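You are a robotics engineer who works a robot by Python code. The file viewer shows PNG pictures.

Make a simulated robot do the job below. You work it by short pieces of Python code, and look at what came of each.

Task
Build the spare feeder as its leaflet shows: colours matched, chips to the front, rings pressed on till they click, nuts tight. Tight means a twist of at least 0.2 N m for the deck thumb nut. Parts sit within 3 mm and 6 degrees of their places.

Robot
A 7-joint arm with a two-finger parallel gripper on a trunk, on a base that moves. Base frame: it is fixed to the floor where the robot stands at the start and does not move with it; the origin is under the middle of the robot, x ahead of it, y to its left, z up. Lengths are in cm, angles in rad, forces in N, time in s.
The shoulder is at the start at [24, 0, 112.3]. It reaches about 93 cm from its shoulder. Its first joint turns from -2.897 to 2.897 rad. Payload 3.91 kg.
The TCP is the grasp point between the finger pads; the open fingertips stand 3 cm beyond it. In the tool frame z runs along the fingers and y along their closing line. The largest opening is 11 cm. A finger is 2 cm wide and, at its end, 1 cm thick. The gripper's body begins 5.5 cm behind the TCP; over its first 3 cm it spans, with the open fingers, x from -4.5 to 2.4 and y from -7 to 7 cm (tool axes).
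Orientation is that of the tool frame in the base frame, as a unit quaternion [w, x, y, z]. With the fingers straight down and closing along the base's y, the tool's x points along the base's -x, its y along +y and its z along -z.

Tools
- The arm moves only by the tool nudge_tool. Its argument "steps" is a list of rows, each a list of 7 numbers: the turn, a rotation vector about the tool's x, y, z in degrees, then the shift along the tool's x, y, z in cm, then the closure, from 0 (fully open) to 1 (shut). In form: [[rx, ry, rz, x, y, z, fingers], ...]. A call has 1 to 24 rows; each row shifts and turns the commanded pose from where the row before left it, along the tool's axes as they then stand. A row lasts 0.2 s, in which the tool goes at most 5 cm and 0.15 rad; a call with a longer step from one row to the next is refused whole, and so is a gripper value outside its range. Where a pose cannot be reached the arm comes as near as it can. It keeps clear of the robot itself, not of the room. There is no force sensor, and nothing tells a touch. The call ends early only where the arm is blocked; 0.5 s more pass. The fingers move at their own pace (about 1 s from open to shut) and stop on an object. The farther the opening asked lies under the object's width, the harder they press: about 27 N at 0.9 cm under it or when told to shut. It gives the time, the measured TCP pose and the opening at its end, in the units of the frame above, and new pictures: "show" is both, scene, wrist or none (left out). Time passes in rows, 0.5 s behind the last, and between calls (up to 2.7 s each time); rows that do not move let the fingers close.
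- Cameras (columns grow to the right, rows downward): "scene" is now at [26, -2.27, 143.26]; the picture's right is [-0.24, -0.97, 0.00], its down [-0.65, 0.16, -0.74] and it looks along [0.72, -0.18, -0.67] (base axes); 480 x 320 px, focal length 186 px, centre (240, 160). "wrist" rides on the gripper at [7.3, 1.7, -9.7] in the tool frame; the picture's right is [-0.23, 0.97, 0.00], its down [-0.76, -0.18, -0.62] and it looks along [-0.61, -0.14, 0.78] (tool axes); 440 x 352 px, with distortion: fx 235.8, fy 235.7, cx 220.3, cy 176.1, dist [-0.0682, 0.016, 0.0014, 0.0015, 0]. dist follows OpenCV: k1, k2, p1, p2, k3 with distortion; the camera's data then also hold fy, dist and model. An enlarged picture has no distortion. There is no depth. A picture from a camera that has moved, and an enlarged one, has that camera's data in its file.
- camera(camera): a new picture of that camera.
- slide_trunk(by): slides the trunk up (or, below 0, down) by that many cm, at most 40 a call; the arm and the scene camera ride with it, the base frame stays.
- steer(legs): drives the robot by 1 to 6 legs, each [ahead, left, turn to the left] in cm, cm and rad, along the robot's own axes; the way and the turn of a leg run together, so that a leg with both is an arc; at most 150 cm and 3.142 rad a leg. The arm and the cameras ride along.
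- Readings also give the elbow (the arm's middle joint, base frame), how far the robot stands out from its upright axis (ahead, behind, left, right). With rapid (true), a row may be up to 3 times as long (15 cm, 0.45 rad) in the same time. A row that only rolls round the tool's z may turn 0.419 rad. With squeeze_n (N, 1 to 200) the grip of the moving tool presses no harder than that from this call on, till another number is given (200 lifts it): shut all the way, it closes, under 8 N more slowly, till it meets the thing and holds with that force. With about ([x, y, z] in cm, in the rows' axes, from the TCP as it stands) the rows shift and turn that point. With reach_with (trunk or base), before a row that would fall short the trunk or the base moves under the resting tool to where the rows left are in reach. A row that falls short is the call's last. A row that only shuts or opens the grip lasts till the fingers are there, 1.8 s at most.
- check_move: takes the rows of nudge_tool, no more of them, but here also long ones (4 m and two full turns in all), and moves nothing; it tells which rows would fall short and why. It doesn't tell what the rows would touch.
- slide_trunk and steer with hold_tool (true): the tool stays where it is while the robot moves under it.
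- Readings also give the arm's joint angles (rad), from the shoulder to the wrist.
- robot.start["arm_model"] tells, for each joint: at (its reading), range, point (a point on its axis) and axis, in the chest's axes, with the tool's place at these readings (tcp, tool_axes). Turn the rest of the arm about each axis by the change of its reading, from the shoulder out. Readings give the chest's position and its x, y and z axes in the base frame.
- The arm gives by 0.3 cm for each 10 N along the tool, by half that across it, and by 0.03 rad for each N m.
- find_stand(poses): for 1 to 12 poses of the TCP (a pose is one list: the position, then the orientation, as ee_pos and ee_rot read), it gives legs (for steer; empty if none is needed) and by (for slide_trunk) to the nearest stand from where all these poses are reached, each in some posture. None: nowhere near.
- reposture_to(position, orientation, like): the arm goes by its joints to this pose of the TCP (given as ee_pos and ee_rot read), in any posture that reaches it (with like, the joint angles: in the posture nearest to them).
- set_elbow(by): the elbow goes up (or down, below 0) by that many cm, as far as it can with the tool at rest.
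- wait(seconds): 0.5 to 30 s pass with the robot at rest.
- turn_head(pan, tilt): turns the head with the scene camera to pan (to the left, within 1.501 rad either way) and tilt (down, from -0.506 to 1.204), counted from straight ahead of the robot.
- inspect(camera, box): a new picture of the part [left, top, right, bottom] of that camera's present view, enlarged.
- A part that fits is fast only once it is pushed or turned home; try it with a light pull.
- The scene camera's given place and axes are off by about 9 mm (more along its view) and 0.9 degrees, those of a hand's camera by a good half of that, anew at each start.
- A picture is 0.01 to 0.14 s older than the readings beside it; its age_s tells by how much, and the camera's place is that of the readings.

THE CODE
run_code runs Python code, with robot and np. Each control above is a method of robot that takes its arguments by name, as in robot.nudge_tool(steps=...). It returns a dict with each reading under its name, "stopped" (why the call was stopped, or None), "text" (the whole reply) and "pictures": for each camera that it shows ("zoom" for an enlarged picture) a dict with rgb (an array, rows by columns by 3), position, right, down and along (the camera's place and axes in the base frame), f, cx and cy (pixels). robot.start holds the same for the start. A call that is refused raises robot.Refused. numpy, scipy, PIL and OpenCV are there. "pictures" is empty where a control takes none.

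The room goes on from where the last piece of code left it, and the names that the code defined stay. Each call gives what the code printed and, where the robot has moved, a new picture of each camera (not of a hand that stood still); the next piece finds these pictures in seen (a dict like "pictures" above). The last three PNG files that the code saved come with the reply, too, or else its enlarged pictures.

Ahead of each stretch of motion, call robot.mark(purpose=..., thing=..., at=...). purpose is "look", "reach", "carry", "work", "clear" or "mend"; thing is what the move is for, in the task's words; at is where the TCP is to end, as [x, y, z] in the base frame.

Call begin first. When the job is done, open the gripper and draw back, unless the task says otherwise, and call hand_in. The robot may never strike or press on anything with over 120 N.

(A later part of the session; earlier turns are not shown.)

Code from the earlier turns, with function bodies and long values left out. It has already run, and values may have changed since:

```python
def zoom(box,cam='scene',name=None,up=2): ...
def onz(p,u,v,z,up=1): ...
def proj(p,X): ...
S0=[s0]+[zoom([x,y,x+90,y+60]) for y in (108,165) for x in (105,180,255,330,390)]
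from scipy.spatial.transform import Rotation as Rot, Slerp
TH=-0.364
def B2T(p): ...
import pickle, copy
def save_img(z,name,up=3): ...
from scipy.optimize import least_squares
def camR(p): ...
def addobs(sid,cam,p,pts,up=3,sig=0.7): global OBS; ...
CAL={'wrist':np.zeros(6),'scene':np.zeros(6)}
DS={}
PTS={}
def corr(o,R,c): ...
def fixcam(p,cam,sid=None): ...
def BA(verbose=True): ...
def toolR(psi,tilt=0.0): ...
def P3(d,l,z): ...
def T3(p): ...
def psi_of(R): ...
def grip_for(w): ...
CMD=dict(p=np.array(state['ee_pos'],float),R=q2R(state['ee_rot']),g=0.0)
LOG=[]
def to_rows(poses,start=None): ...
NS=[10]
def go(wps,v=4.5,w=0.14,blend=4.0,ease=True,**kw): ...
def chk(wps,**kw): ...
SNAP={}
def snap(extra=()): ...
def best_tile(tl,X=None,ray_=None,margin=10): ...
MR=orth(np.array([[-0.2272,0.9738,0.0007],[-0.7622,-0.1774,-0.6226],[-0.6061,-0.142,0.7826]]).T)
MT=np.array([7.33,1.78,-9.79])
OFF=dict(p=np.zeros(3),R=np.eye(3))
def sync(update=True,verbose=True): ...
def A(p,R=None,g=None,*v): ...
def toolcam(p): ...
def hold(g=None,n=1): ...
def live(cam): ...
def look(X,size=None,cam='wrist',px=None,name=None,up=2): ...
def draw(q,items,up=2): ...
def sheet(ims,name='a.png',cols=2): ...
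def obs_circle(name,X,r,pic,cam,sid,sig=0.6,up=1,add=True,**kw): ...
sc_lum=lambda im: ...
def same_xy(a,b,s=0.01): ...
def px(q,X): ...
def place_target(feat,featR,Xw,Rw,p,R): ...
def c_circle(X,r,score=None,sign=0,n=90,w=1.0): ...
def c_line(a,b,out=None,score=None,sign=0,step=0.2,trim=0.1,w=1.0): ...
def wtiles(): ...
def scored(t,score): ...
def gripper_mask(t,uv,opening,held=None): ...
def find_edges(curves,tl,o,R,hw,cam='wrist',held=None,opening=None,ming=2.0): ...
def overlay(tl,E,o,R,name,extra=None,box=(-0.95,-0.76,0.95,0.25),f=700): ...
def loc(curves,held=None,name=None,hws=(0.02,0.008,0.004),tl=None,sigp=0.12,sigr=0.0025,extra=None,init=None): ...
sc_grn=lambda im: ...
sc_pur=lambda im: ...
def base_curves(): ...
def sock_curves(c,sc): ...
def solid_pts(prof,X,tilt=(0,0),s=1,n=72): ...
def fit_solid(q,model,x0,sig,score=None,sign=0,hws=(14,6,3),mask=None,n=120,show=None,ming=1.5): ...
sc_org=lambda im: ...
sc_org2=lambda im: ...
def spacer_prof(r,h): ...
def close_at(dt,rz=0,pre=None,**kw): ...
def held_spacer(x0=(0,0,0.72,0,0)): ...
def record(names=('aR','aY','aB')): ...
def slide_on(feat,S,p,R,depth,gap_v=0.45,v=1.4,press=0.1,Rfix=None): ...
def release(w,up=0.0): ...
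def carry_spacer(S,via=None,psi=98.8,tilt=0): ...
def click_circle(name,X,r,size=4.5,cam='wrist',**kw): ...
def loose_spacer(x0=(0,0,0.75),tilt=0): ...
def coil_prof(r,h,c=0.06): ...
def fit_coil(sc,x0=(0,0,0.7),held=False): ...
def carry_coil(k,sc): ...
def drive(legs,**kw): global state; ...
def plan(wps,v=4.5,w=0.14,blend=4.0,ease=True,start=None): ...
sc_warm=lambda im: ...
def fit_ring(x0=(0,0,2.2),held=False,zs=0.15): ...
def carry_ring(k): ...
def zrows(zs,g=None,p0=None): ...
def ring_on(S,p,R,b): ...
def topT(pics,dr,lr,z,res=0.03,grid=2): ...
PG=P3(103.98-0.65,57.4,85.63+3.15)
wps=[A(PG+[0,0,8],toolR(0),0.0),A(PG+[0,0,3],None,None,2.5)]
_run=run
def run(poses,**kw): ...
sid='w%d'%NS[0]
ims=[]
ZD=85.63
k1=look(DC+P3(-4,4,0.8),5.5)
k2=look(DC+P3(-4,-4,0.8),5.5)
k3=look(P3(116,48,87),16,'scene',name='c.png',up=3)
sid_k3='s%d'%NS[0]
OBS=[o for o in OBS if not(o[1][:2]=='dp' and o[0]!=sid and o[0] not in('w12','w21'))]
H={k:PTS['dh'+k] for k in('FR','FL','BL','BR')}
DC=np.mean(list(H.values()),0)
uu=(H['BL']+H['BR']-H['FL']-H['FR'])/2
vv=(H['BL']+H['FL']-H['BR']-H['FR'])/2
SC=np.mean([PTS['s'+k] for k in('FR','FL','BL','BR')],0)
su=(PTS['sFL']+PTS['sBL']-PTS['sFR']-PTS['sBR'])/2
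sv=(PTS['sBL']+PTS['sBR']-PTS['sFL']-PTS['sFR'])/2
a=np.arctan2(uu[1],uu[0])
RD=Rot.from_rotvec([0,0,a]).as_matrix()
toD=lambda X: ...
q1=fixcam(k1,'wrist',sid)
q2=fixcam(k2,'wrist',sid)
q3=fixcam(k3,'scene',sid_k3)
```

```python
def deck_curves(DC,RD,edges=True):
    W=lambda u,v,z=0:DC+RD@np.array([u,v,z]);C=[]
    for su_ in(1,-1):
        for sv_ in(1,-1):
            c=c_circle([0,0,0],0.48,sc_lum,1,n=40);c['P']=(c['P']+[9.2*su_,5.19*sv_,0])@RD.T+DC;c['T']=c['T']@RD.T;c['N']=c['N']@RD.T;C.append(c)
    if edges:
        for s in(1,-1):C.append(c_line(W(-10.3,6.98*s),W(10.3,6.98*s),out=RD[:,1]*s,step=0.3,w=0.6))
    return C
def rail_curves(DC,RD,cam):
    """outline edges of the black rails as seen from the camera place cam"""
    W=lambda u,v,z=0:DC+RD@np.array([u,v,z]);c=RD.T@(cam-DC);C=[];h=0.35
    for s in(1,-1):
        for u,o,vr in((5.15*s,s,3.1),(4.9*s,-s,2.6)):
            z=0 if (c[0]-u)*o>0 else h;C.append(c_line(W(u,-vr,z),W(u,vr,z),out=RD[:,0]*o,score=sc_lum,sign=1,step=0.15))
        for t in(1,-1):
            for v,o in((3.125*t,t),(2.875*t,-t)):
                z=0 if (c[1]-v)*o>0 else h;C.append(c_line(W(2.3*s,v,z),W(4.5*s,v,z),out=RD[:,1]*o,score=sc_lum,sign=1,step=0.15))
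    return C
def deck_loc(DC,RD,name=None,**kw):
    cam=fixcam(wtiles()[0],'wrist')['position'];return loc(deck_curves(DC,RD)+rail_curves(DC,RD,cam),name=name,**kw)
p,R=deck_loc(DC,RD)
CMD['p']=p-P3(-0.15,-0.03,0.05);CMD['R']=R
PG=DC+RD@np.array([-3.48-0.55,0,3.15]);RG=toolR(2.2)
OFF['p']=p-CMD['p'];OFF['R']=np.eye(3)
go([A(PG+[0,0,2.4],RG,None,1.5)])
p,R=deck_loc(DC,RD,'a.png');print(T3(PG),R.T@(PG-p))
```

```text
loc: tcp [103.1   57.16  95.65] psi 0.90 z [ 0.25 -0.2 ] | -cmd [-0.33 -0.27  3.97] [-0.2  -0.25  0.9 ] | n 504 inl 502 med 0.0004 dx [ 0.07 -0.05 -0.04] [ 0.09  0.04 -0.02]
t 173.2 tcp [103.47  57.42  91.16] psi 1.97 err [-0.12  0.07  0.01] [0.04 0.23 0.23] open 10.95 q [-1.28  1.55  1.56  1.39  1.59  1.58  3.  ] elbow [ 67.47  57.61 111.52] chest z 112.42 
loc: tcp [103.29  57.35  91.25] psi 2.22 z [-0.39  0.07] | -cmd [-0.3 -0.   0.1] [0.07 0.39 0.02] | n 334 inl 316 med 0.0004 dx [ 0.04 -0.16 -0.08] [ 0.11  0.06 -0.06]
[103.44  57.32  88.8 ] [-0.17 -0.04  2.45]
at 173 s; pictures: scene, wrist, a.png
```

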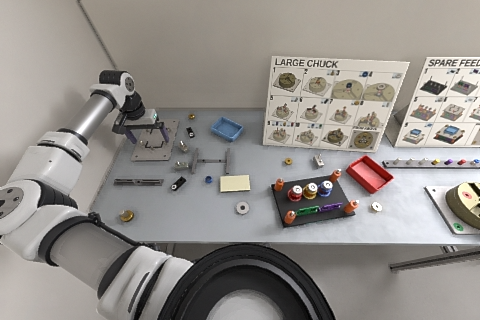

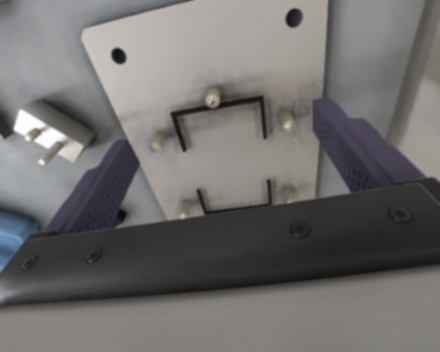

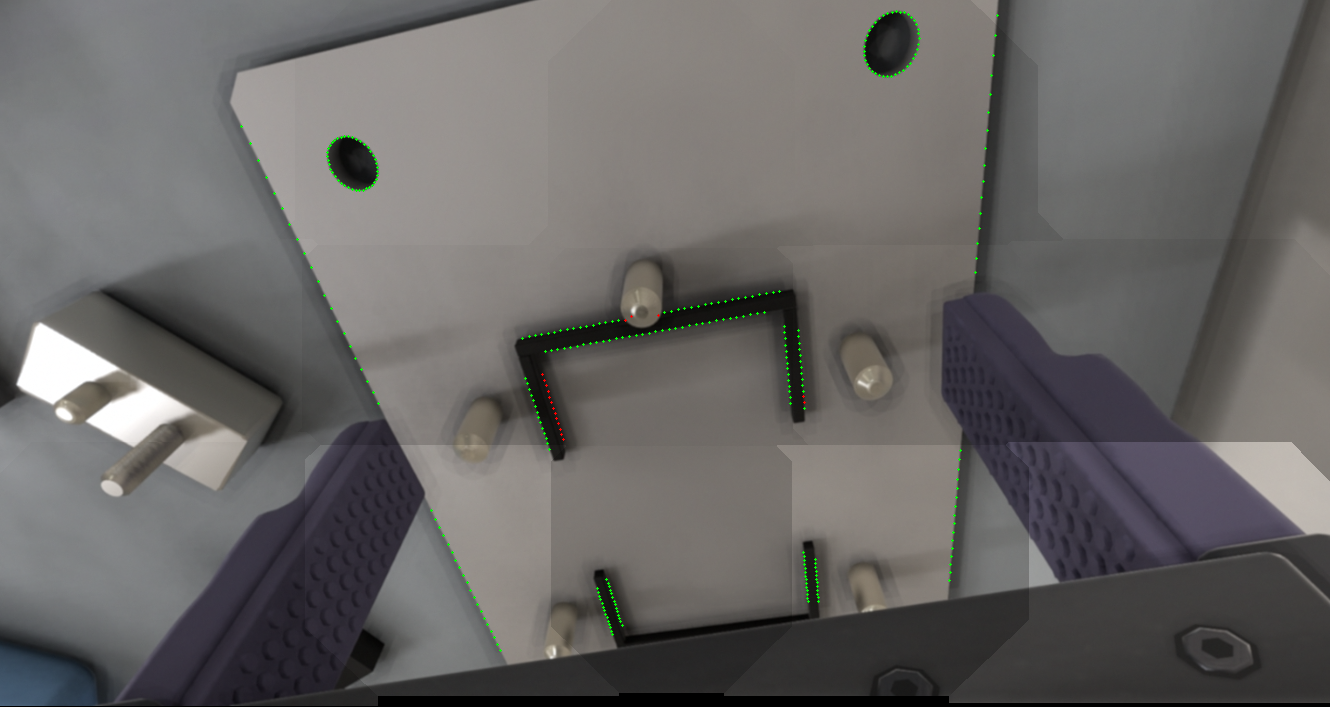

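```python
PG=DC+RD@np.array([-3.48-0.55,0,3.07]);RG=toolR(3.1,-0.6)
OFF['p']=p-CMD['p'];OFF['R']=R@CMD['R'].T
wp=[A(PG,RG,None,0.9)];chk(wp);ps=plan(wp)
run(ps+[(ps[-1][0],ps[-1][1],grip_for(10.6))])
p,R=deck_loc(DC,RD);print(R.T@(DC+RD@np.array([-3.48,4.43,0])-p),R.T@(DC+RD@np.array([-3.48,-4.43,0])-p))
run(hold(1.0))
p,R=deck_loc(DC,RD,'a.png');print(R.T@(DC+RD@np.array([-3.48,4.43,0])-p),R.T@(DC+RD@np.array([-3.48,-4.43,0])-p))
```

```text
every row is in reach
t 175.0 tcp [103.49  57.25  88.69] psi 3.14 err [-0.25 -0.07  0.07] [-0.08  0.28 -0.05] open 10.56 q [-1.29  1.51  1.59  1.4   1.62  1.53  2.97] elbow [ 66.83  57.68 110.44] chest z 112.42 
loc: tcp [103.41  57.29  88.81] psi 3.22 z [0.7  0.05] | -cmd [-0.33 -0.03  0.19] [0.08 0.28 0.14] | n 264 inl 240 med 0.0004 dx [ 0.1  -0.06 -0.16] [ 0.1   0.09 -0.05]
[-0.77  4.42  3.17] [-0.3  -4.43  3.16]
t 175.9 tcp [103.49  57.25  88.69] psi 3.14 err [-0.25 -0.07  0.07] [ 0.03  0.27 -0.05] open 9.66 q [-1.29  1.51  1.59  1.4   1.62  1.53  2.97] elbow [ 66.83  57.68 110.44] chest z 112.42 
loc: tcp [103.41  57.29  88.82] psi 3.23 z [0.7  0.03] | -cmd [-0.33 -0.04  0.19] [0.06 0.28 0.14] | n 258 inl 234 med 0.0004 dx [ 0.09 -0.06 -0.15] [ 0.1   0.09 -0.06]
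[-0.78  4.43  3.17] [-0.3  -4.42  3.17]
at 176 s; pictures: scene, wrist, a.png
```

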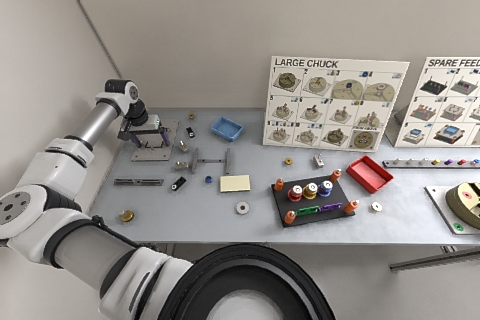

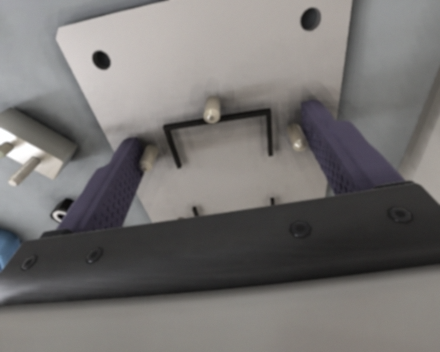

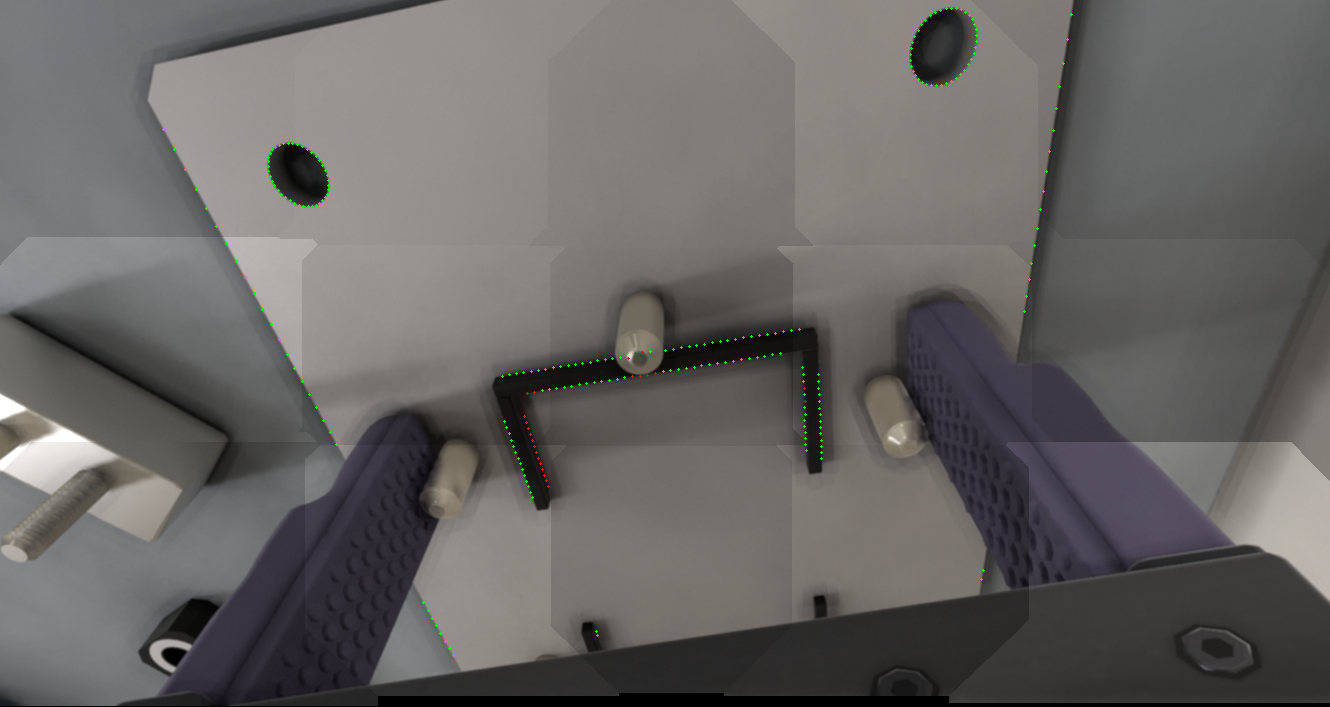

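```python
DH=dict(t=R.T@(DC-p),R=R.T@RD);DH0=copy.deepcopy(DH)
def deck_in_hand(name=None,hws=(0.04,0.015,0.006,0.004)):
    om,Rm=corr(MT,MR,CAL['wrist']);cam=om
    C=deck_curves(DH['t'],DH['R'])+rail_curves(DH['t'],DH['R'],cam)
    import io,contextlib
    with contextlib.redirect_stdout(io.StringIO()) as f:
        pt,Rt=loc(C,name=name,hws=hws,sigp=1.0,sigr=0.05,init=(om,Rm))
    DH['t']=Rt.T@(DH['t']-pt);DH['R']=Rt.T@DH['R']
    print('deck in hand',DH['t'],'turn since grasp (tool axes, deg)',np.degrees(Rot.from_matrix(DH['R']@DH0['R'].T).as_rotvec()),'pin',DH['t']+DH['R']@[-3.48,0,0],f.getvalue().split('|')[-1][:32])
deck_in_hand()
robot.mark(purpose='carry',thing='deck',at=list(SC+P3(0.6,-4,2.1)))
run(zrows([CMD['p'][2]+z for z in(0.15,0.45,0.9,1.5,2.0)]))
deck_in_hand('a.png');p,R=sync(False);print('deck centre',T3(p+R@DH['t']),'normal',np.degrees(T3(R@DH['R'][:,2])[:2]))
k=look(DC,20,'scene',name='b.png',up=2)
```

```text
deck in hand [-4.01 -0.18  3.19] turn since grasp (tool axes, deg) [ 0.09 -0.21  0.02] pin [-0.54  0.    3.16]  n 258 inl 240 med 0.0005 dx [-0
t 177.3 tcp [103.5   57.4   90.75] psi 3.02 err [-0.24  0.07  0.13] [-0.03  0.62  0.06] open 9.66 q [-1.29  1.54  1.57  1.4   1.6   1.56  2.97] elbow [ 66.98  57.88 111.19] chest z 112.41 
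deck in hand [-3.95 -0.21  3.38] turn since grasp (tool axes, deg) [-0.05  2.89  0.42] pin [-0.49  0.01  3.16]  n 263 inl 240 med 0.0005 dx [-0
cam-tcp [103.42  57.29  90.59] psi 3.19 zaxis(deg) [ 0.42 -0.01] | minus cmd [-0.32 -0.04 -0.03] [0.02 0.57 0.11]
deck centre [107.4   57.3   87.24] normal [3.18 0.14]
at 177 s; pictures: scene, wrist, a.png, b.png
```

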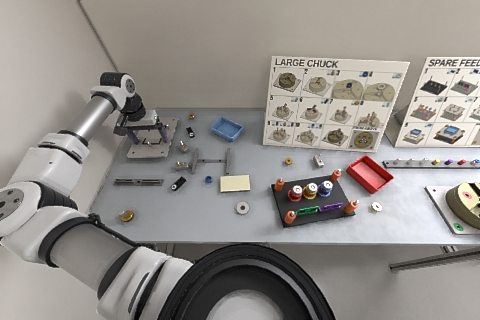

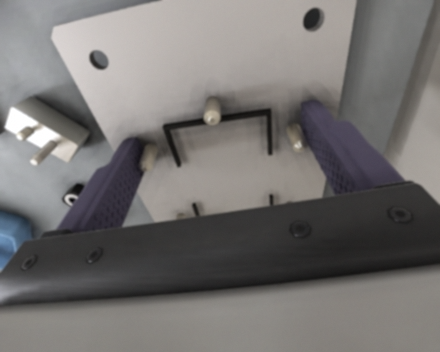

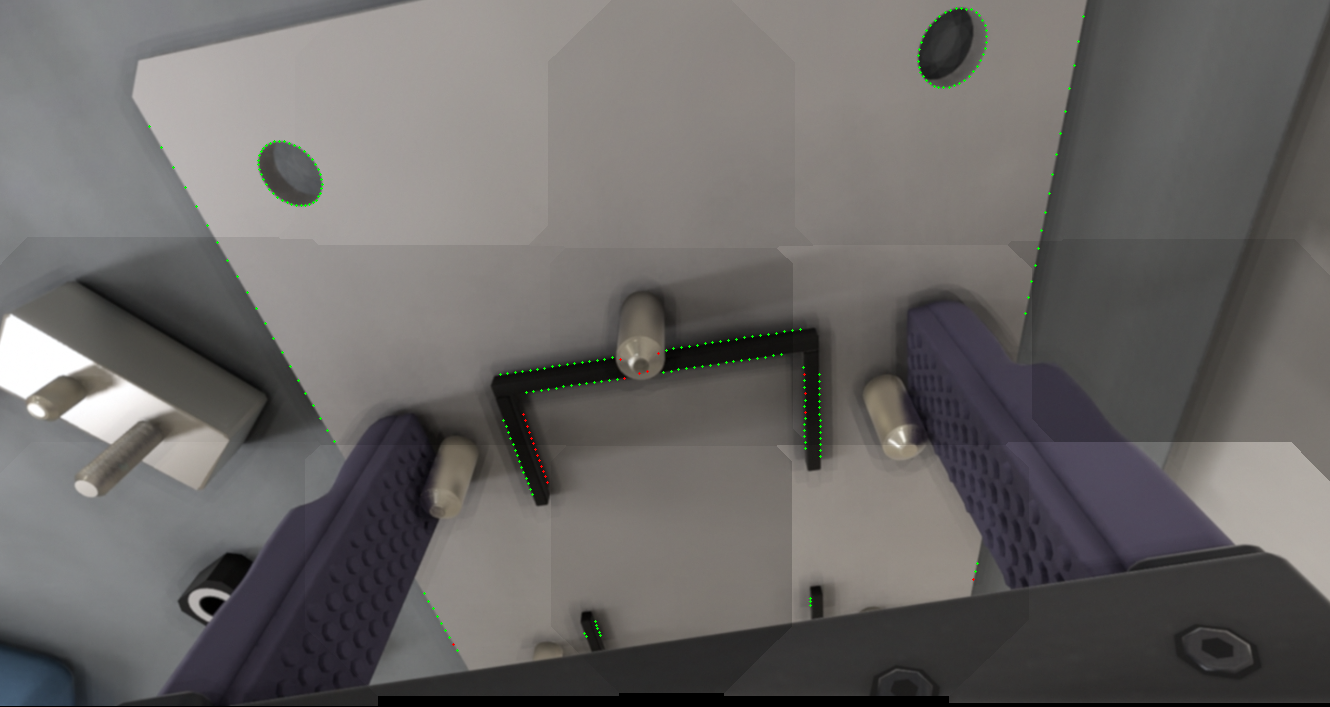

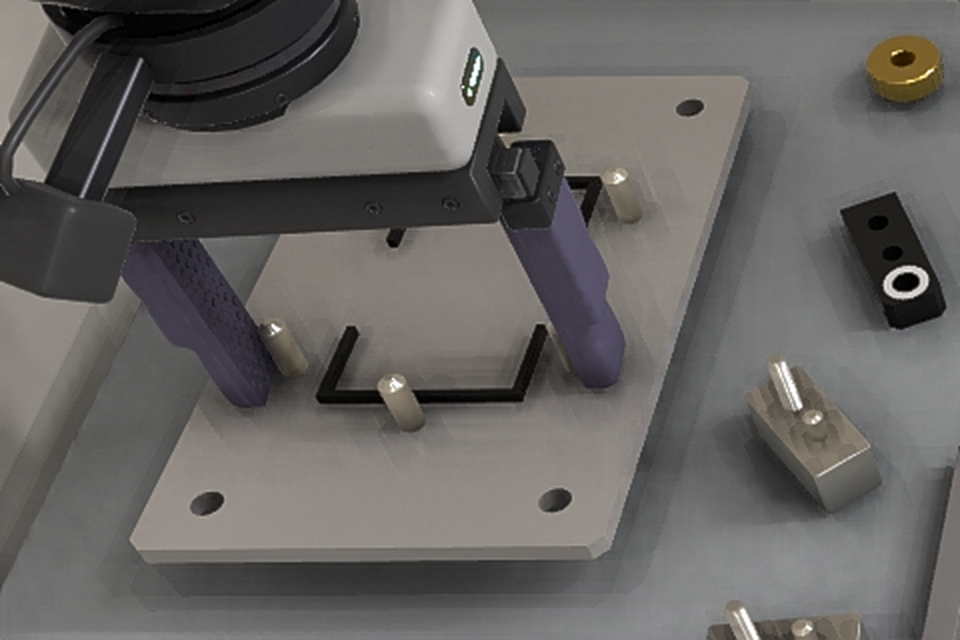

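```python
import inspect as _I
r=robot.camera(camera='scene');save_img(r['pictures']['scene'],'s.png',2.5)
print(DH)
SNAP.pop('w%d'%NS[0],None)
deck_in_hand('a.png')
print(DH)
```

```text
{'t': array([-3.95, -0.21,  3.38]), 'R': array([[-1.  , -0.06, -0.06],
       [-0.06,  1.  , -0.  ],
       [ 0.06,  0.  , -1.  ]])}
deck in hand [-3.95 -0.21  3.39] turn since grasp (tool axes, deg) [-0.05  2.94  0.42] pin [-0.49  0.01  3.17]  n 265 inl 241 med 0.0004 dx [-0
{'t': array([-3.95, -0.21,  3.39]), 'R': array([[-1.  , -0.06, -0.06],
       [-0.06,  1.  , -0.  ],
       [ 0.06,  0.  , -1.  ]])}
at 177 s; pictures: s.png, a.png
```

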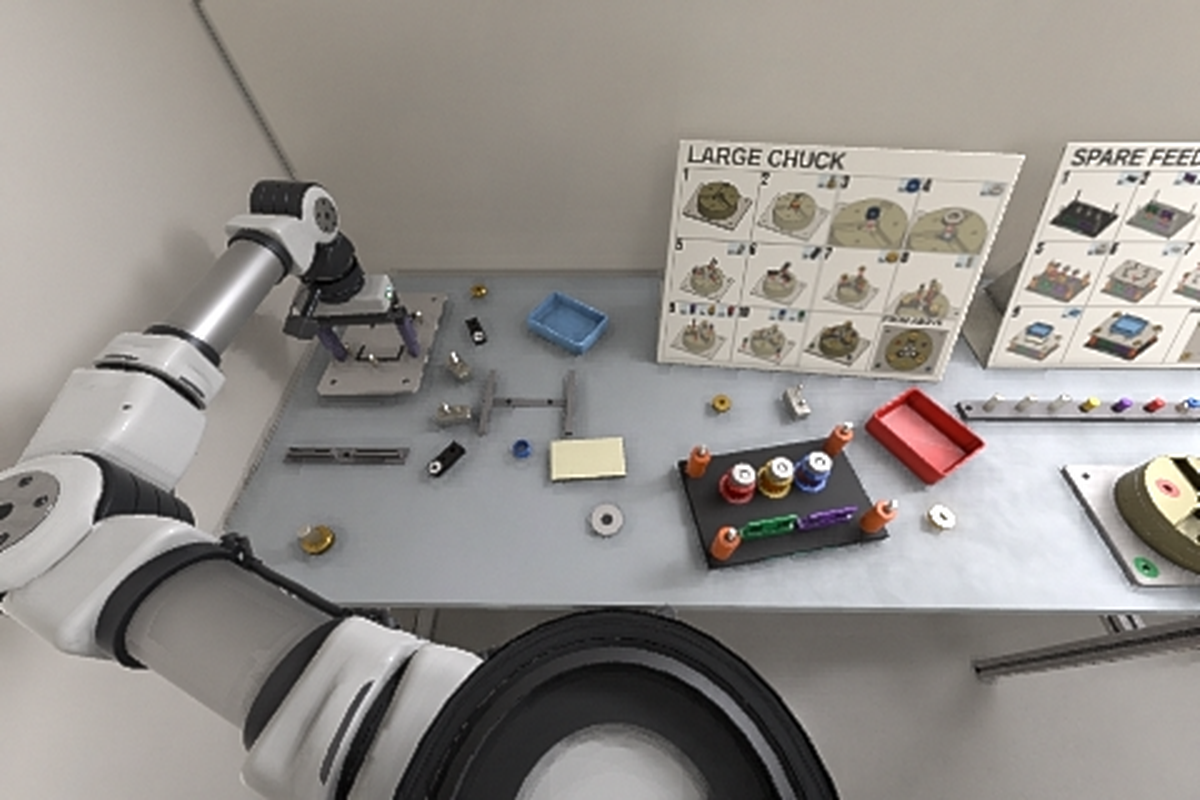

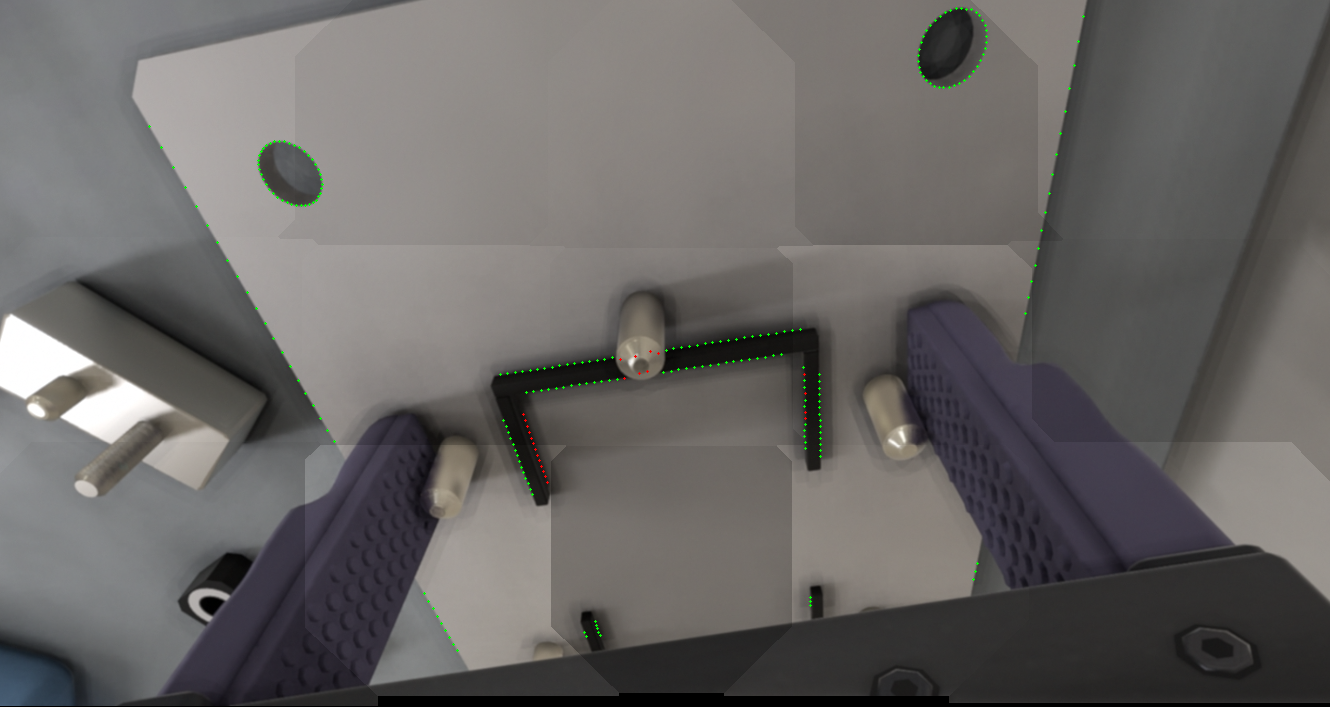

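```python
S4=np.array([PTS[k] for k in('sFL','sFR','sBL','sBR')]);print([T3(s) for s in S4],T3(S4.mean(0)))
uS=(S4[0]-S4[1]+S4[2]-S4[3]);uS[2]=0;uS/=np.linalg.norm(uS)
RS=np.stack([uS,np.cross([0,0,1],uS),[0,0,1.]],1);SCb=S4.mean(0)
print(np.degrees(np.arctan2(uS[1],uS[0])-TH),(S4-SCb)@RS)
def deck_tool(ztop,dxy=(0,0)):
    R=RS@DH['R'].T;return np.r_[SCb[:2]+dxy,ztop]-R@DH['t'],R
pH,RH=deck_tool(94.6);print(T3(pH),psi_of(RH))
R1=Rot.from_rotvec([0,0,np.radians(5.0-psi_of(RH))]).as_matrix()@RH
p1=P3(103.0,56.8,98.0)
wps=[(p1,R1,None,2.2),(pH+[0,0,0.2],RH,None,3.7)]
ps=plan(wps,w=0.1,blend=3.0);print(len(ps))
for p,R,g in ps[::2]:
    C=np.array([p+R@(DH['t']+DH['R']@[a,b,-0.65]) for a in(11,-11) for b in(7,-7)]);C=np.array([T3(c) for c in C])
    print(T3(p),'%.0f'%psi_of(R),'dmax %.1f lmax %.1f zmin %.1f'%(C[:,0].max(),C[:,1].max(),C[:,2].min()),C[C[:,0].argmax()])
print(robot.check_move(steps=to_rows(ps)[:24])['text'])
```

```text
[array([73.9 , 10.67, 92.49]), array([76.75, -7.47, 92.49]), array([84.16, 12.29, 92.49]), array([86.97, -5.88, 92.5 ])] [80.44  2.4  92.49]
98.86077735107027 [[ 9.18  5.19 -0.  ]
 [-9.19  5.17 -0.  ]
 [ 9.2  -5.19 -0.  ]
 [-9.19 -5.17  0.01]]
[81.13 -1.71 97.73] 102.36963506751334
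22
[103.64  57.25  91.67] 3 dmax 118.7 lmax 64.3 zmin 87.3 [118.66  64.24  87.27]
[103.19  56.89  95.85] 4 dmax 118.4 lmax 64.2 zmin 91.9 [118.42  50.18  91.88]
[101.5   52.79  98.  ] 12 dmax 117.5 lmax 61.9 zmin 94.2 [117.5   48.06  94.22]
[99.03 46.18 97.99] 23 dmax 115.6 lmax 57.8 zmin 94.2 [115.64  44.59  94.21]
[96.56 39.58 97.98] 34 dmax 113.2 lmax 53.3 zmin 94.2 [113.17  41.18  94.2 ]
[94.09 32.97 97.97] 45 dmax 110.1 lmax 48.3 zmin 94.2 [110.09  37.71  94.19]
[91.62 26.37 97.96] 56 dmax 106.4 lmax 42.7 zmin 94.2 [106.42  34.07  94.18]
[89.15 19.76 97.95] 67 dmax 102.2 lmax 36.5 zmin 94.2 [102.21  30.15  94.18]
[86.69 13.16 97.95] 78 dmax 97.5 lmax 29.7 zmin 94.2 [97.52 25.84 94.17]
[84.22  6.55 97.94] 89 dmax 92.4 lmax 22.3 zmin 94.2 [92.44 21.07 94.16]
[81.75 -0.05 97.93] 100 dmax 89.4 lmax 15.8 zmin 94.2 [89.39 -6.11 94.15]
every row is in reach
at 177 s; pictures: scene, wrist
```

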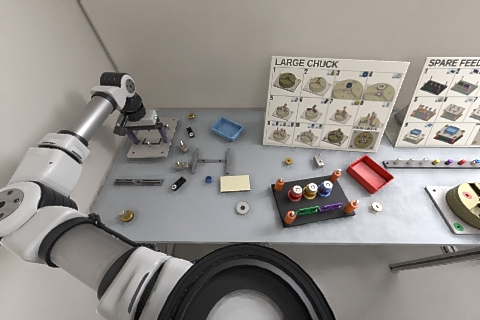

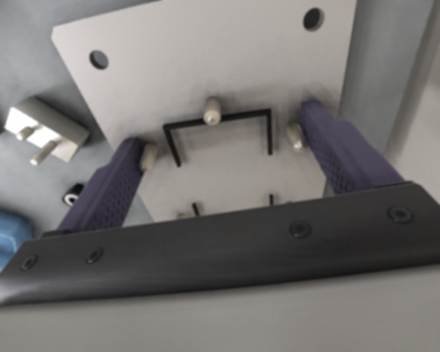

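```python
robot.mark(purpose='carry',thing='deck',at=[float(x) for x in deck_tool(91.5)[0]])
wps=[A(p1,R1,None,2.2),A(pH,RH,None,3.7)]
wps[0]=(p1,R1,None,2.2)
r=go(wps,w=0.1,blend=3.0)
sync(False)
deck_in_hand('a.png')
look(SCb,32,'scene',name='s.png',up=2.5)
```

```text
t 182.2 tcp [81.19 -1.8  97.88] psi 102.48 err [-0.24 -0.1   0.25] [-0.12  0.14 -0.12] open 9.66 q [-0.33  1.83  1.53  2.19  1.32  1.51 -0.49] elbow [ 87.63  32.52 121.63] chest z 112.46 
cam-tcp [81.14 -1.78 97.98] psi 102.56 zaxis(deg) [-0.52  3.53] | minus cmd [-0.3  -0.08  0.35] [0.03 0.19 0.21]
deck in hand [-3.93 -0.23  3.48] turn since grasp (tool axes, deg) [-0.07  4.11  0.61] pin [-0.47 -0.    3.19]  n 272 inl 237 med 0.0006 dx [-0
Traceback (most recent call last):
  File "code88", line 8, in <module>
    look(SCb,32,'scene',name='s.png',up=2.5)
    ~~~~^^^^^^^^^^^^^^^^^^^^^^^^^^^^^^^^^^^^
  File "code24", line 11, in look
    return zoom([int(max(0,u-w/2)),int(max(0,v-h/2)),int(min(W,u+w/2)),int(min(H,v+h/2))],cam,name,up)
  File "code2", line 7, in zoom
    im=Image.fromarray(z['rgb']); im=im.resize((im.width*up,im.height*up),Image.LANCZOS); im.save(name)
                                     ~~~~~~~~~^^^^^^^^^^^^^^^^^^^^^^^^^^^^^^^^^^^^^^^^^^
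TypeError: 'float' object cannot be interpreted as an integer
at 182 s; pictures: scene, wrist, a.png
```

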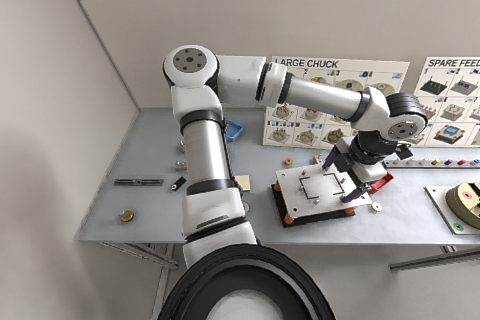

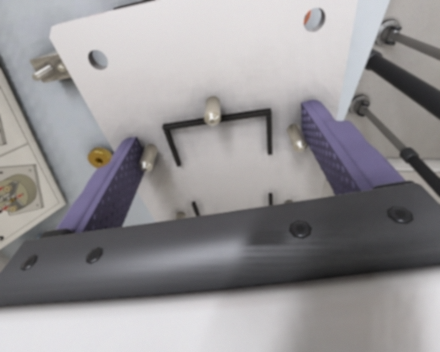

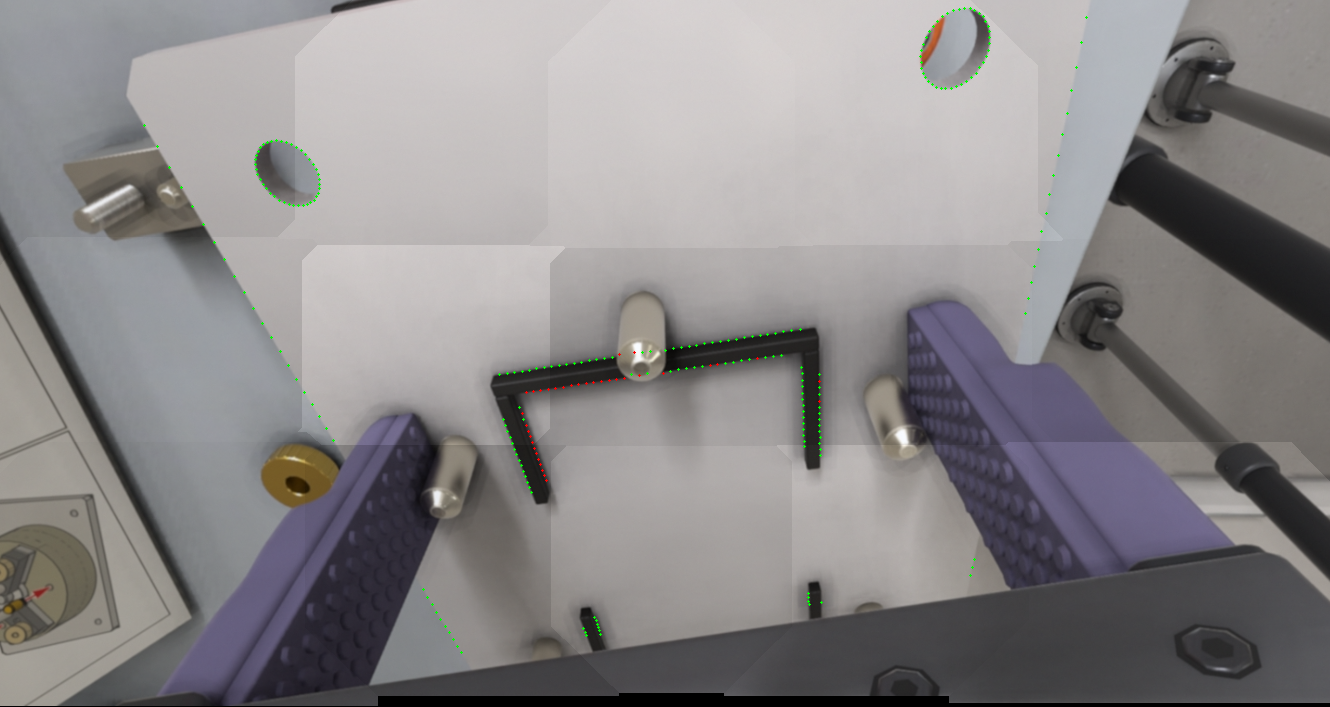

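```python
z=look(SCb+[0,0,-1],30,'scene',name='s.png',up=2)
print(z['f'],z['rgb'].shape)
pT,RT=sync(False)
DCn=pT+RT@DH['t'];RDn=RT@DH['R']
print('deck',T3(DCn),'u',np.degrees(np.arctan2(RDn[1,0],RDn[0,0])-TH),'normal',np.degrees(T3(RDn[:,2])[:2]))
H4=np.array([DCn+RDn@[a,b,-0.65] for a,b in((9.2,5.19),(-9.2,5.19),(9.2,-5.19),(-9.2,-5.19))])
print(np.array([T3(h-s) for h,s in zip(H4,S4)]))
print(sorted(PTS.keys()));print(CAL,DS.keys())
```

```text
573.9 (320, 480, 3)
cam-tcp [81.14 -1.78 97.98] psi 102.56 zaxis(deg) [-0.52  3.53] | minus cmd [-0.3  -0.08  0.35] [0.03 0.19 0.21]
deck [80.47  2.31 94.75] u 98.86848715367952 normal [-0.42  1.19]
[[ 0.03 -0.09  1.39]
 [ 0.01 -0.12  1.79]
 [ 0.03 -0.11  1.44]
 [ 0.05 -0.11  1.83]]
['aB', 'aR', 'aY', 'cgL', 'cgR', 'coilB', 'coilR', 'cvL', 'cvR', 'dhBL', 'dhBR', 'dhFL', 'dhFR', 'dpB', 'dpBL', 'dpF', 'dpFL', 'dpFR', 'gBL', 'gBR', 'gFL', 'gFR', 'hoBR', 'hoFR', 'hole1', 'nutA', 'nutB', 'nutD', 'pBL', 'pBR', 'pFL', 'pFR', 'padBL', 'padBR', 'padFL', 'padFR', 'pist', 'ring1', 'ring2', 'sBL', 'sBR', 'sFL', 'sFR', 'sp1', 'sp2', 'sp3', 'sp4', 'tB', 'tR', 'tY', 'vBL', 'vBR', 'vFL', 'vFR', 'wash']
{'wrist': array([ 0.16,  0.38,  0.56, -0.01, -0.  , -0.01]), 'scene': array([-0.37, -1.01,  1.98,  0.  ,  0.  ,  0.01])} dict_keys(['s0', 's3', 'w3', 'w0', 'w11', 's11', 'w12', 'w14', 's14', 'w21', 's21', 'w23', 's25', 'w27', 'w30', 'w34', 'w35', 'w39', 'w40', 'w42', 'w44', 'w45', 'w49', 's52', 'w54', 'w59', 'w61', 'w64', 'w79', 's81', 'w97', 's97'])
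at 182 s; pictures: s.png
```

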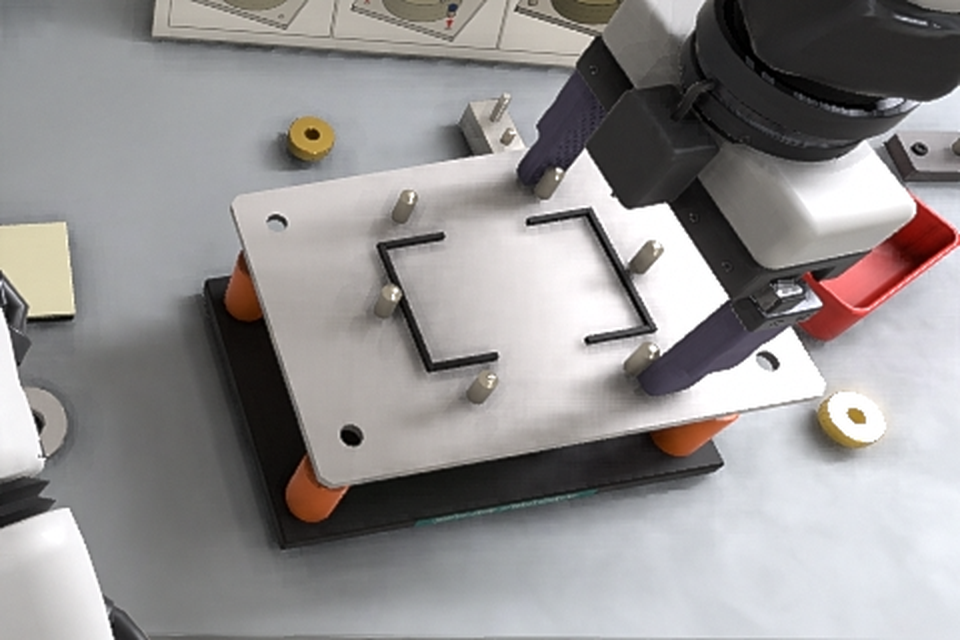

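```python
def stiles(X0,size=34):
    p=fixcam(live('scene'),'scene');uv,d=proj(p,X0);u,v=uv[0];n=size*p['f']/d[0]
    T=[]
    for dy in np.arange(-n*0.42,n*0.42-20,40):
        for dx in np.arange(-n*0.62,n*0.62-30,62):
            x=int(np.clip(u+dx,0,400));y=int(np.clip(v+dy,0,266));T.append(zoom([x,y,x+80,y+54],'scene'))
    return T
ST=stiles(SCb+[0,0,-2],40);print(len(ST),ST[0]['f'])
q=fixcam(ST[0],'scene');os_,Rs_=q['position'],camR(q);print(T3(os_))
for k in('pBL','pBR','pFL','pFR','nutB','wash'):print(k,T3(PTS[k]))
def arc(X,r,cam,half=70,**kw):
    c=c_circle(X,r,**kw);v=(cam-X)[:2];v=v/np.linalg.norm(v);k=c['N'][:,:2]@v>np.cos(np.radians(half))
    for n in('P','N','T'):c[n]=c[n][k]
    return c
def sbox(o,R,X,hx,hy):
    m=((X-o)@R);m=m[:2]/m[2];return (m[0]-hx,m[1]-hy,m[0]+hx,m[1]+hy)
C=[arc(np.r_[S4[i][:2],86.43],1.0,os_,half=85,score=sc_org2,sign=-1) for i in(0,1,2)]
E=find_edges(C,ST,os_,Rs_,0.006,cam='scene')
ex=np.concatenate([c['P'] for c in C+deck_curves(DCn,RDn)+rail_curves(DCn,RDn,os_)]+[np.array([PTS[k] for k in('pBL','pBR','pFL','pFR','nutB','wash','padFR','padBR')])])
overlay(ST,E,os_,Rs_,'a.png',ex,box=sbox(os_,Rs_,SCb+[0,0,-2],0.36,0.26),f=1800)
```

```text
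9 1105.3
[ 56.66  24.67 140.52]
pBL [85.54 14.27 86.4 ]
pBR [88.9  -7.3  86.38]
pFL [71.9  12.14 86.35]
pFR [75.32 -9.43 86.37]
nutB [94.9   7.07 86.42]
wash [78.08 23.82 85.74]
at 182 s; pictures: a.png
```

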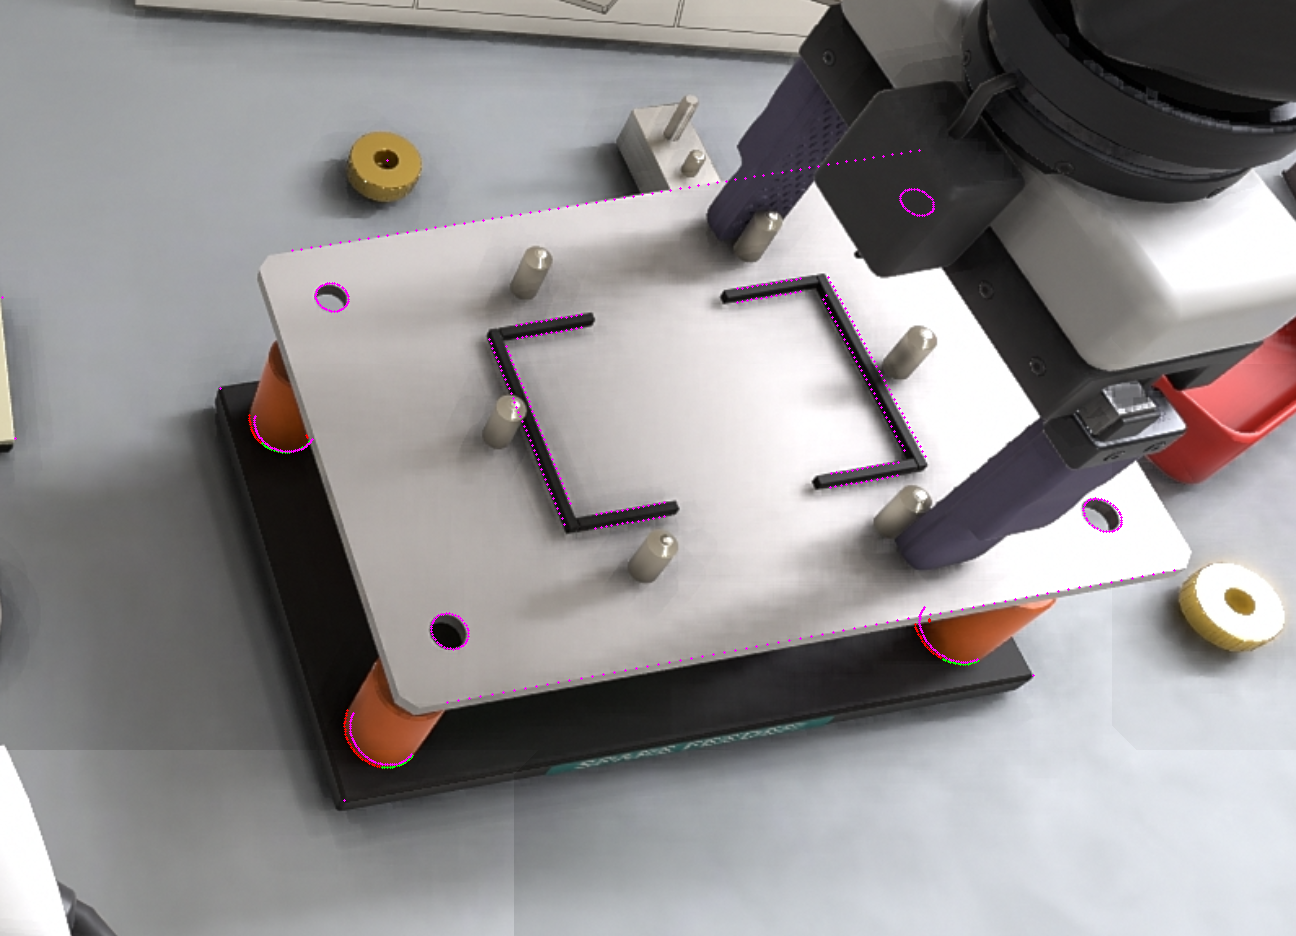

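```python
def scene_joint(ST,DCn,RDn,name=None,extraC=()):
    q=fixcam(ST[0],'scene');o0,R0=q['position'],camR(q)
    x=np.zeros(13);sg=np.array([0.25]*3+[0.004]*3+[0.15,0.15,0.08]+[0.004,0.004,0.005]+[0.1])
    Cd=deck_curves(DCn,RDn,edges=False)+rail_curves(DCn,RDn,o0)
    del Cd[3]
    for hw in(0.006,0.003,0.002):
        o,R=corr(o0,R0,x[:6]);Rd=Rot.from_rotvec(x[9:12]).as_matrix();mv=lambda P:(P-DCn)@Rd.T+DCn+x[6:9]
        Cb=[arc(np.r_[S4[i][:2],86.43],1.05+x[12],o,half=80,score=sc_org2,sign=-1) for i in(0,1,2)]
        Eb=find_edges(Cb,ST,o,R,hw,cam='scene');Ed=find_edges([dict(c,P=mv(c['P'])) for c in Cd],ST,o,R,hw,cam='scene')
        Pd=(Ed[:,:3]-DCn-x[6:9])@Rd+DCn;cb=np.array([np.r_[S4[int(i)][:2],86.43] for i in Eb[:,8]]);nb=Eb[:,:3]-cb;nb/=np.linalg.norm(nb,axis=1,keepdims=True)
        def res(x):
            o,R=corr(o0,R0,x[:6]);Rd=Rot.from_rotvec(x[9:12]).as_matrix()
            P=np.r_[cb+nb*(1.05+x[12]),(Pd-DCn)@Rd.T+DCn+x[6:9]];E=np.r_[Eb,Ed];X=(P-o)@R
            return ((X[:,:2]/X[:,2:]-E[:,5:7])*E[:,3:5]).sum(1),P,E
        def f(x):
            e=res(x)[0];c=max(hw/6,0.0005);return np.r_[np.sign(e)*c*np.sqrt(np.log1p((e/c)**2))/0.0015,x/sg]
        x=least_squares(f,x,x_scale=sg).x
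    e,P,E=res(x);E[:,:3]=P;o,R=corr(o0,R0,x[:6])
    if name:overlay(ST,E,o,R,name,None,box=sbox(o,R,SCb+[0,0,-2],0.36,0.26),f=1800)
    print('cam',x[:3],np.degrees(x[3:6]),'deck',T3(x[6:9]),np.degrees(T3(x[9:12])),'r',1.05+x[12],'med',np.median(np.abs(e)))
    return DCn+x[6:9],Rot.from_rotvec(x[9:12]).as_matrix()@RDn,o,R
D2,RD2,os2,Rs2=scene_joint(ST,DCn,RDn,'a.png')
HO=((9.2,5.19),(-9.2,5.19),(9.2,-5.19),(-9.2,-5.19))
print(np.array([T3(D2+RD2@[a,b,-0.65]-s) for (a,b),s in zip(HO,S4)]))
```

```text
cam [ 0.04 -0.03  0.05] [-0.08  0.03 -0.02] deck [ 0.   -0.03 -0.06] [ 0.02 -0.01  0.11] r 1.085866070508879 med 0.0001881464491197548
[[ 0.01 -0.13  1.33]
 [ 0.03 -0.16  1.73]
 [ 0.01 -0.13  1.38]
 [ 0.07 -0.13  1.76]]
at 182 s; pictures: a.png
```

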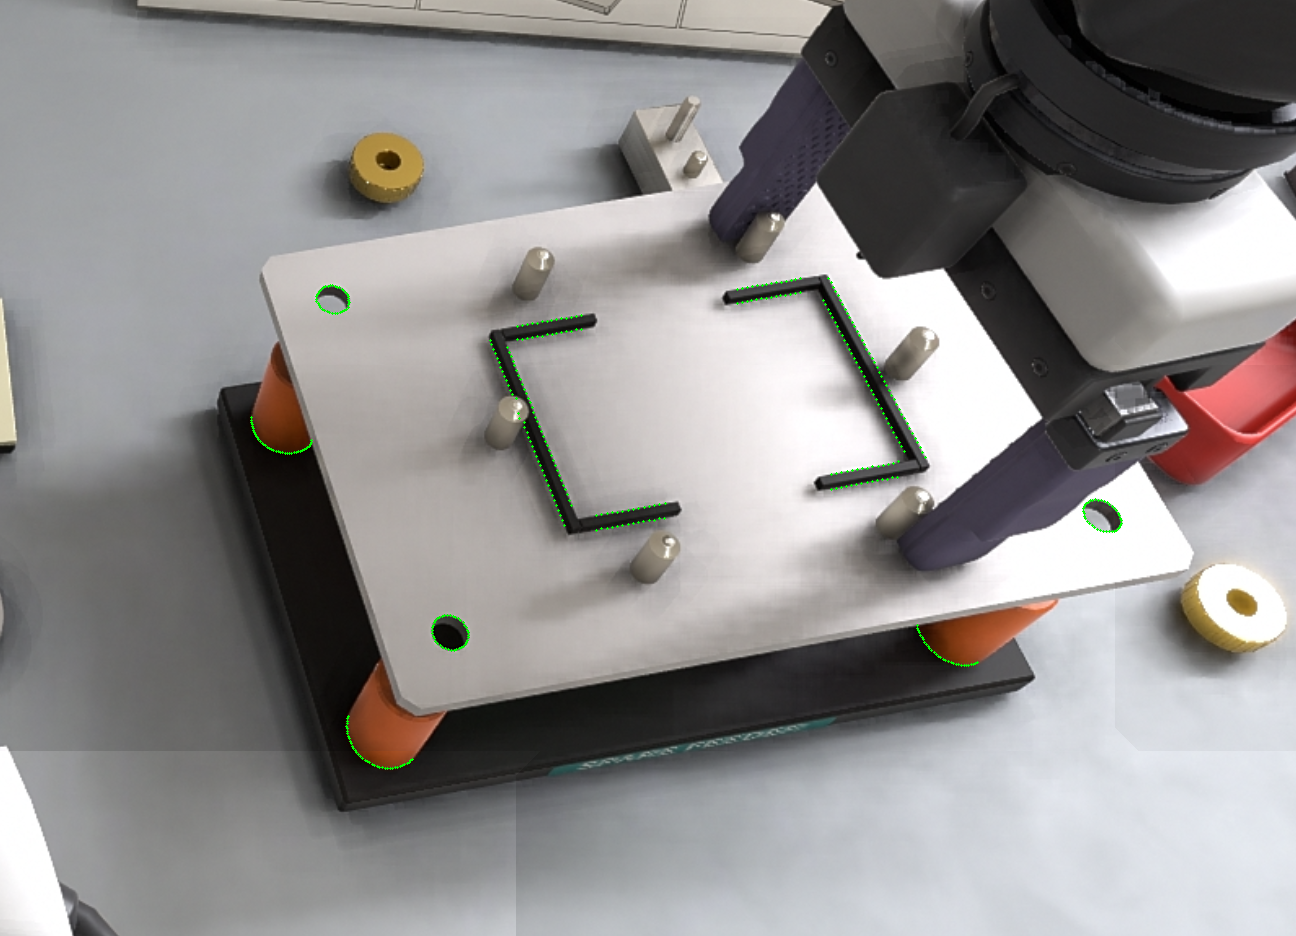

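```python
def move_body(X0,R0,X1,R1):
    dR=R1@R0.T;return X1+dR@(CMD['p']-X0),dR@CMD['R']
p,R=move_body(D2,RD2,np.r_[SCb[:2],92.49+0.65+0.15],RS);print(T3(p-CMD['p']))
r=go([(p,R,None)],v=0.6,w=0.02)
pT,RT=sync(False);deck_in_hand('a.png')
DCn=pT+RT@DH['t'];RDn=RT@DH['R']
print(np.array([T3(DCn+RDn@[a,b,-0.65]-s) for (a,b),s in zip(HO,S4)]))
ST=stiles(SCb+[0,0,-2],40);D2,RD2,os2,Rs2=scene_joint(ST,DCn,RDn,'s.png')
print(np.array([T3(D2+RD2@[a,b,-0.65]-s) for (a,b),s in zip(HO,S4)]))
ims=[]
for i in(1,3):
    z=look(S4[i]+[0,0,0.5],2,'wrist');q=toolcam(z);Rw=RD2@DH['R'].T;pw=D2-Rw@DH['t']
    ims.append(draw(q,[(proj(q,(c_circle(S4[i],0.3,n=24)['P']-pw)@Rw)[0],(255,0,255))],2))
sheet(ims,'b.png')
```

```text
[-0.01  0.06 -1.49]
t 183.2 tcp [81.15 -1.8  96.22] psi 102.48 err [-0.27 -0.16  0.08] [-0.07 -0.08 -0.25] open 9.66 q [-0.32  1.81  1.58  2.18  1.34  1.5  -0.49] elbow [ 88.11  32.   121.22] chest z 112.46 
cam-tcp [81.12 -1.67 96.3 ] psi 102.40 zaxis(deg) [-0.85  4.7 ] | minus cmd [-0.29 -0.03  0.16] [0.03 0.09 0.17]
deck in hand [-3.93 -0.22  3.49] turn since grasp (tool axes, deg) [-0.02  4.16  0.61] pin [-0.47  0.    3.19]  n 272 inl 233 med 0.0004 dx [-0
[[ 0.03  0.12 -0.01]
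 [-0.04  0.08  0.02]
 [ 0.03  0.08  0.02]
 [ 0.    0.06  0.03]]
cam [-0.   -0.03  0.03] [-0.09  0.06 -0.02] deck [ 0.01 -0.04 -0.03] [ 0.05 -0.02  0.15] r 1.1060004358645033 med 0.00017038497808241558
[[ 0.02  0.06 -0.03]
 [-0.    0.03 -0.02]
 [ 0.02  0.04 -0.  ]
 [ 0.04  0.04 -0.  ]]
at 183 s; pictures: scene, wrist, a.png, s.png, b.png
```

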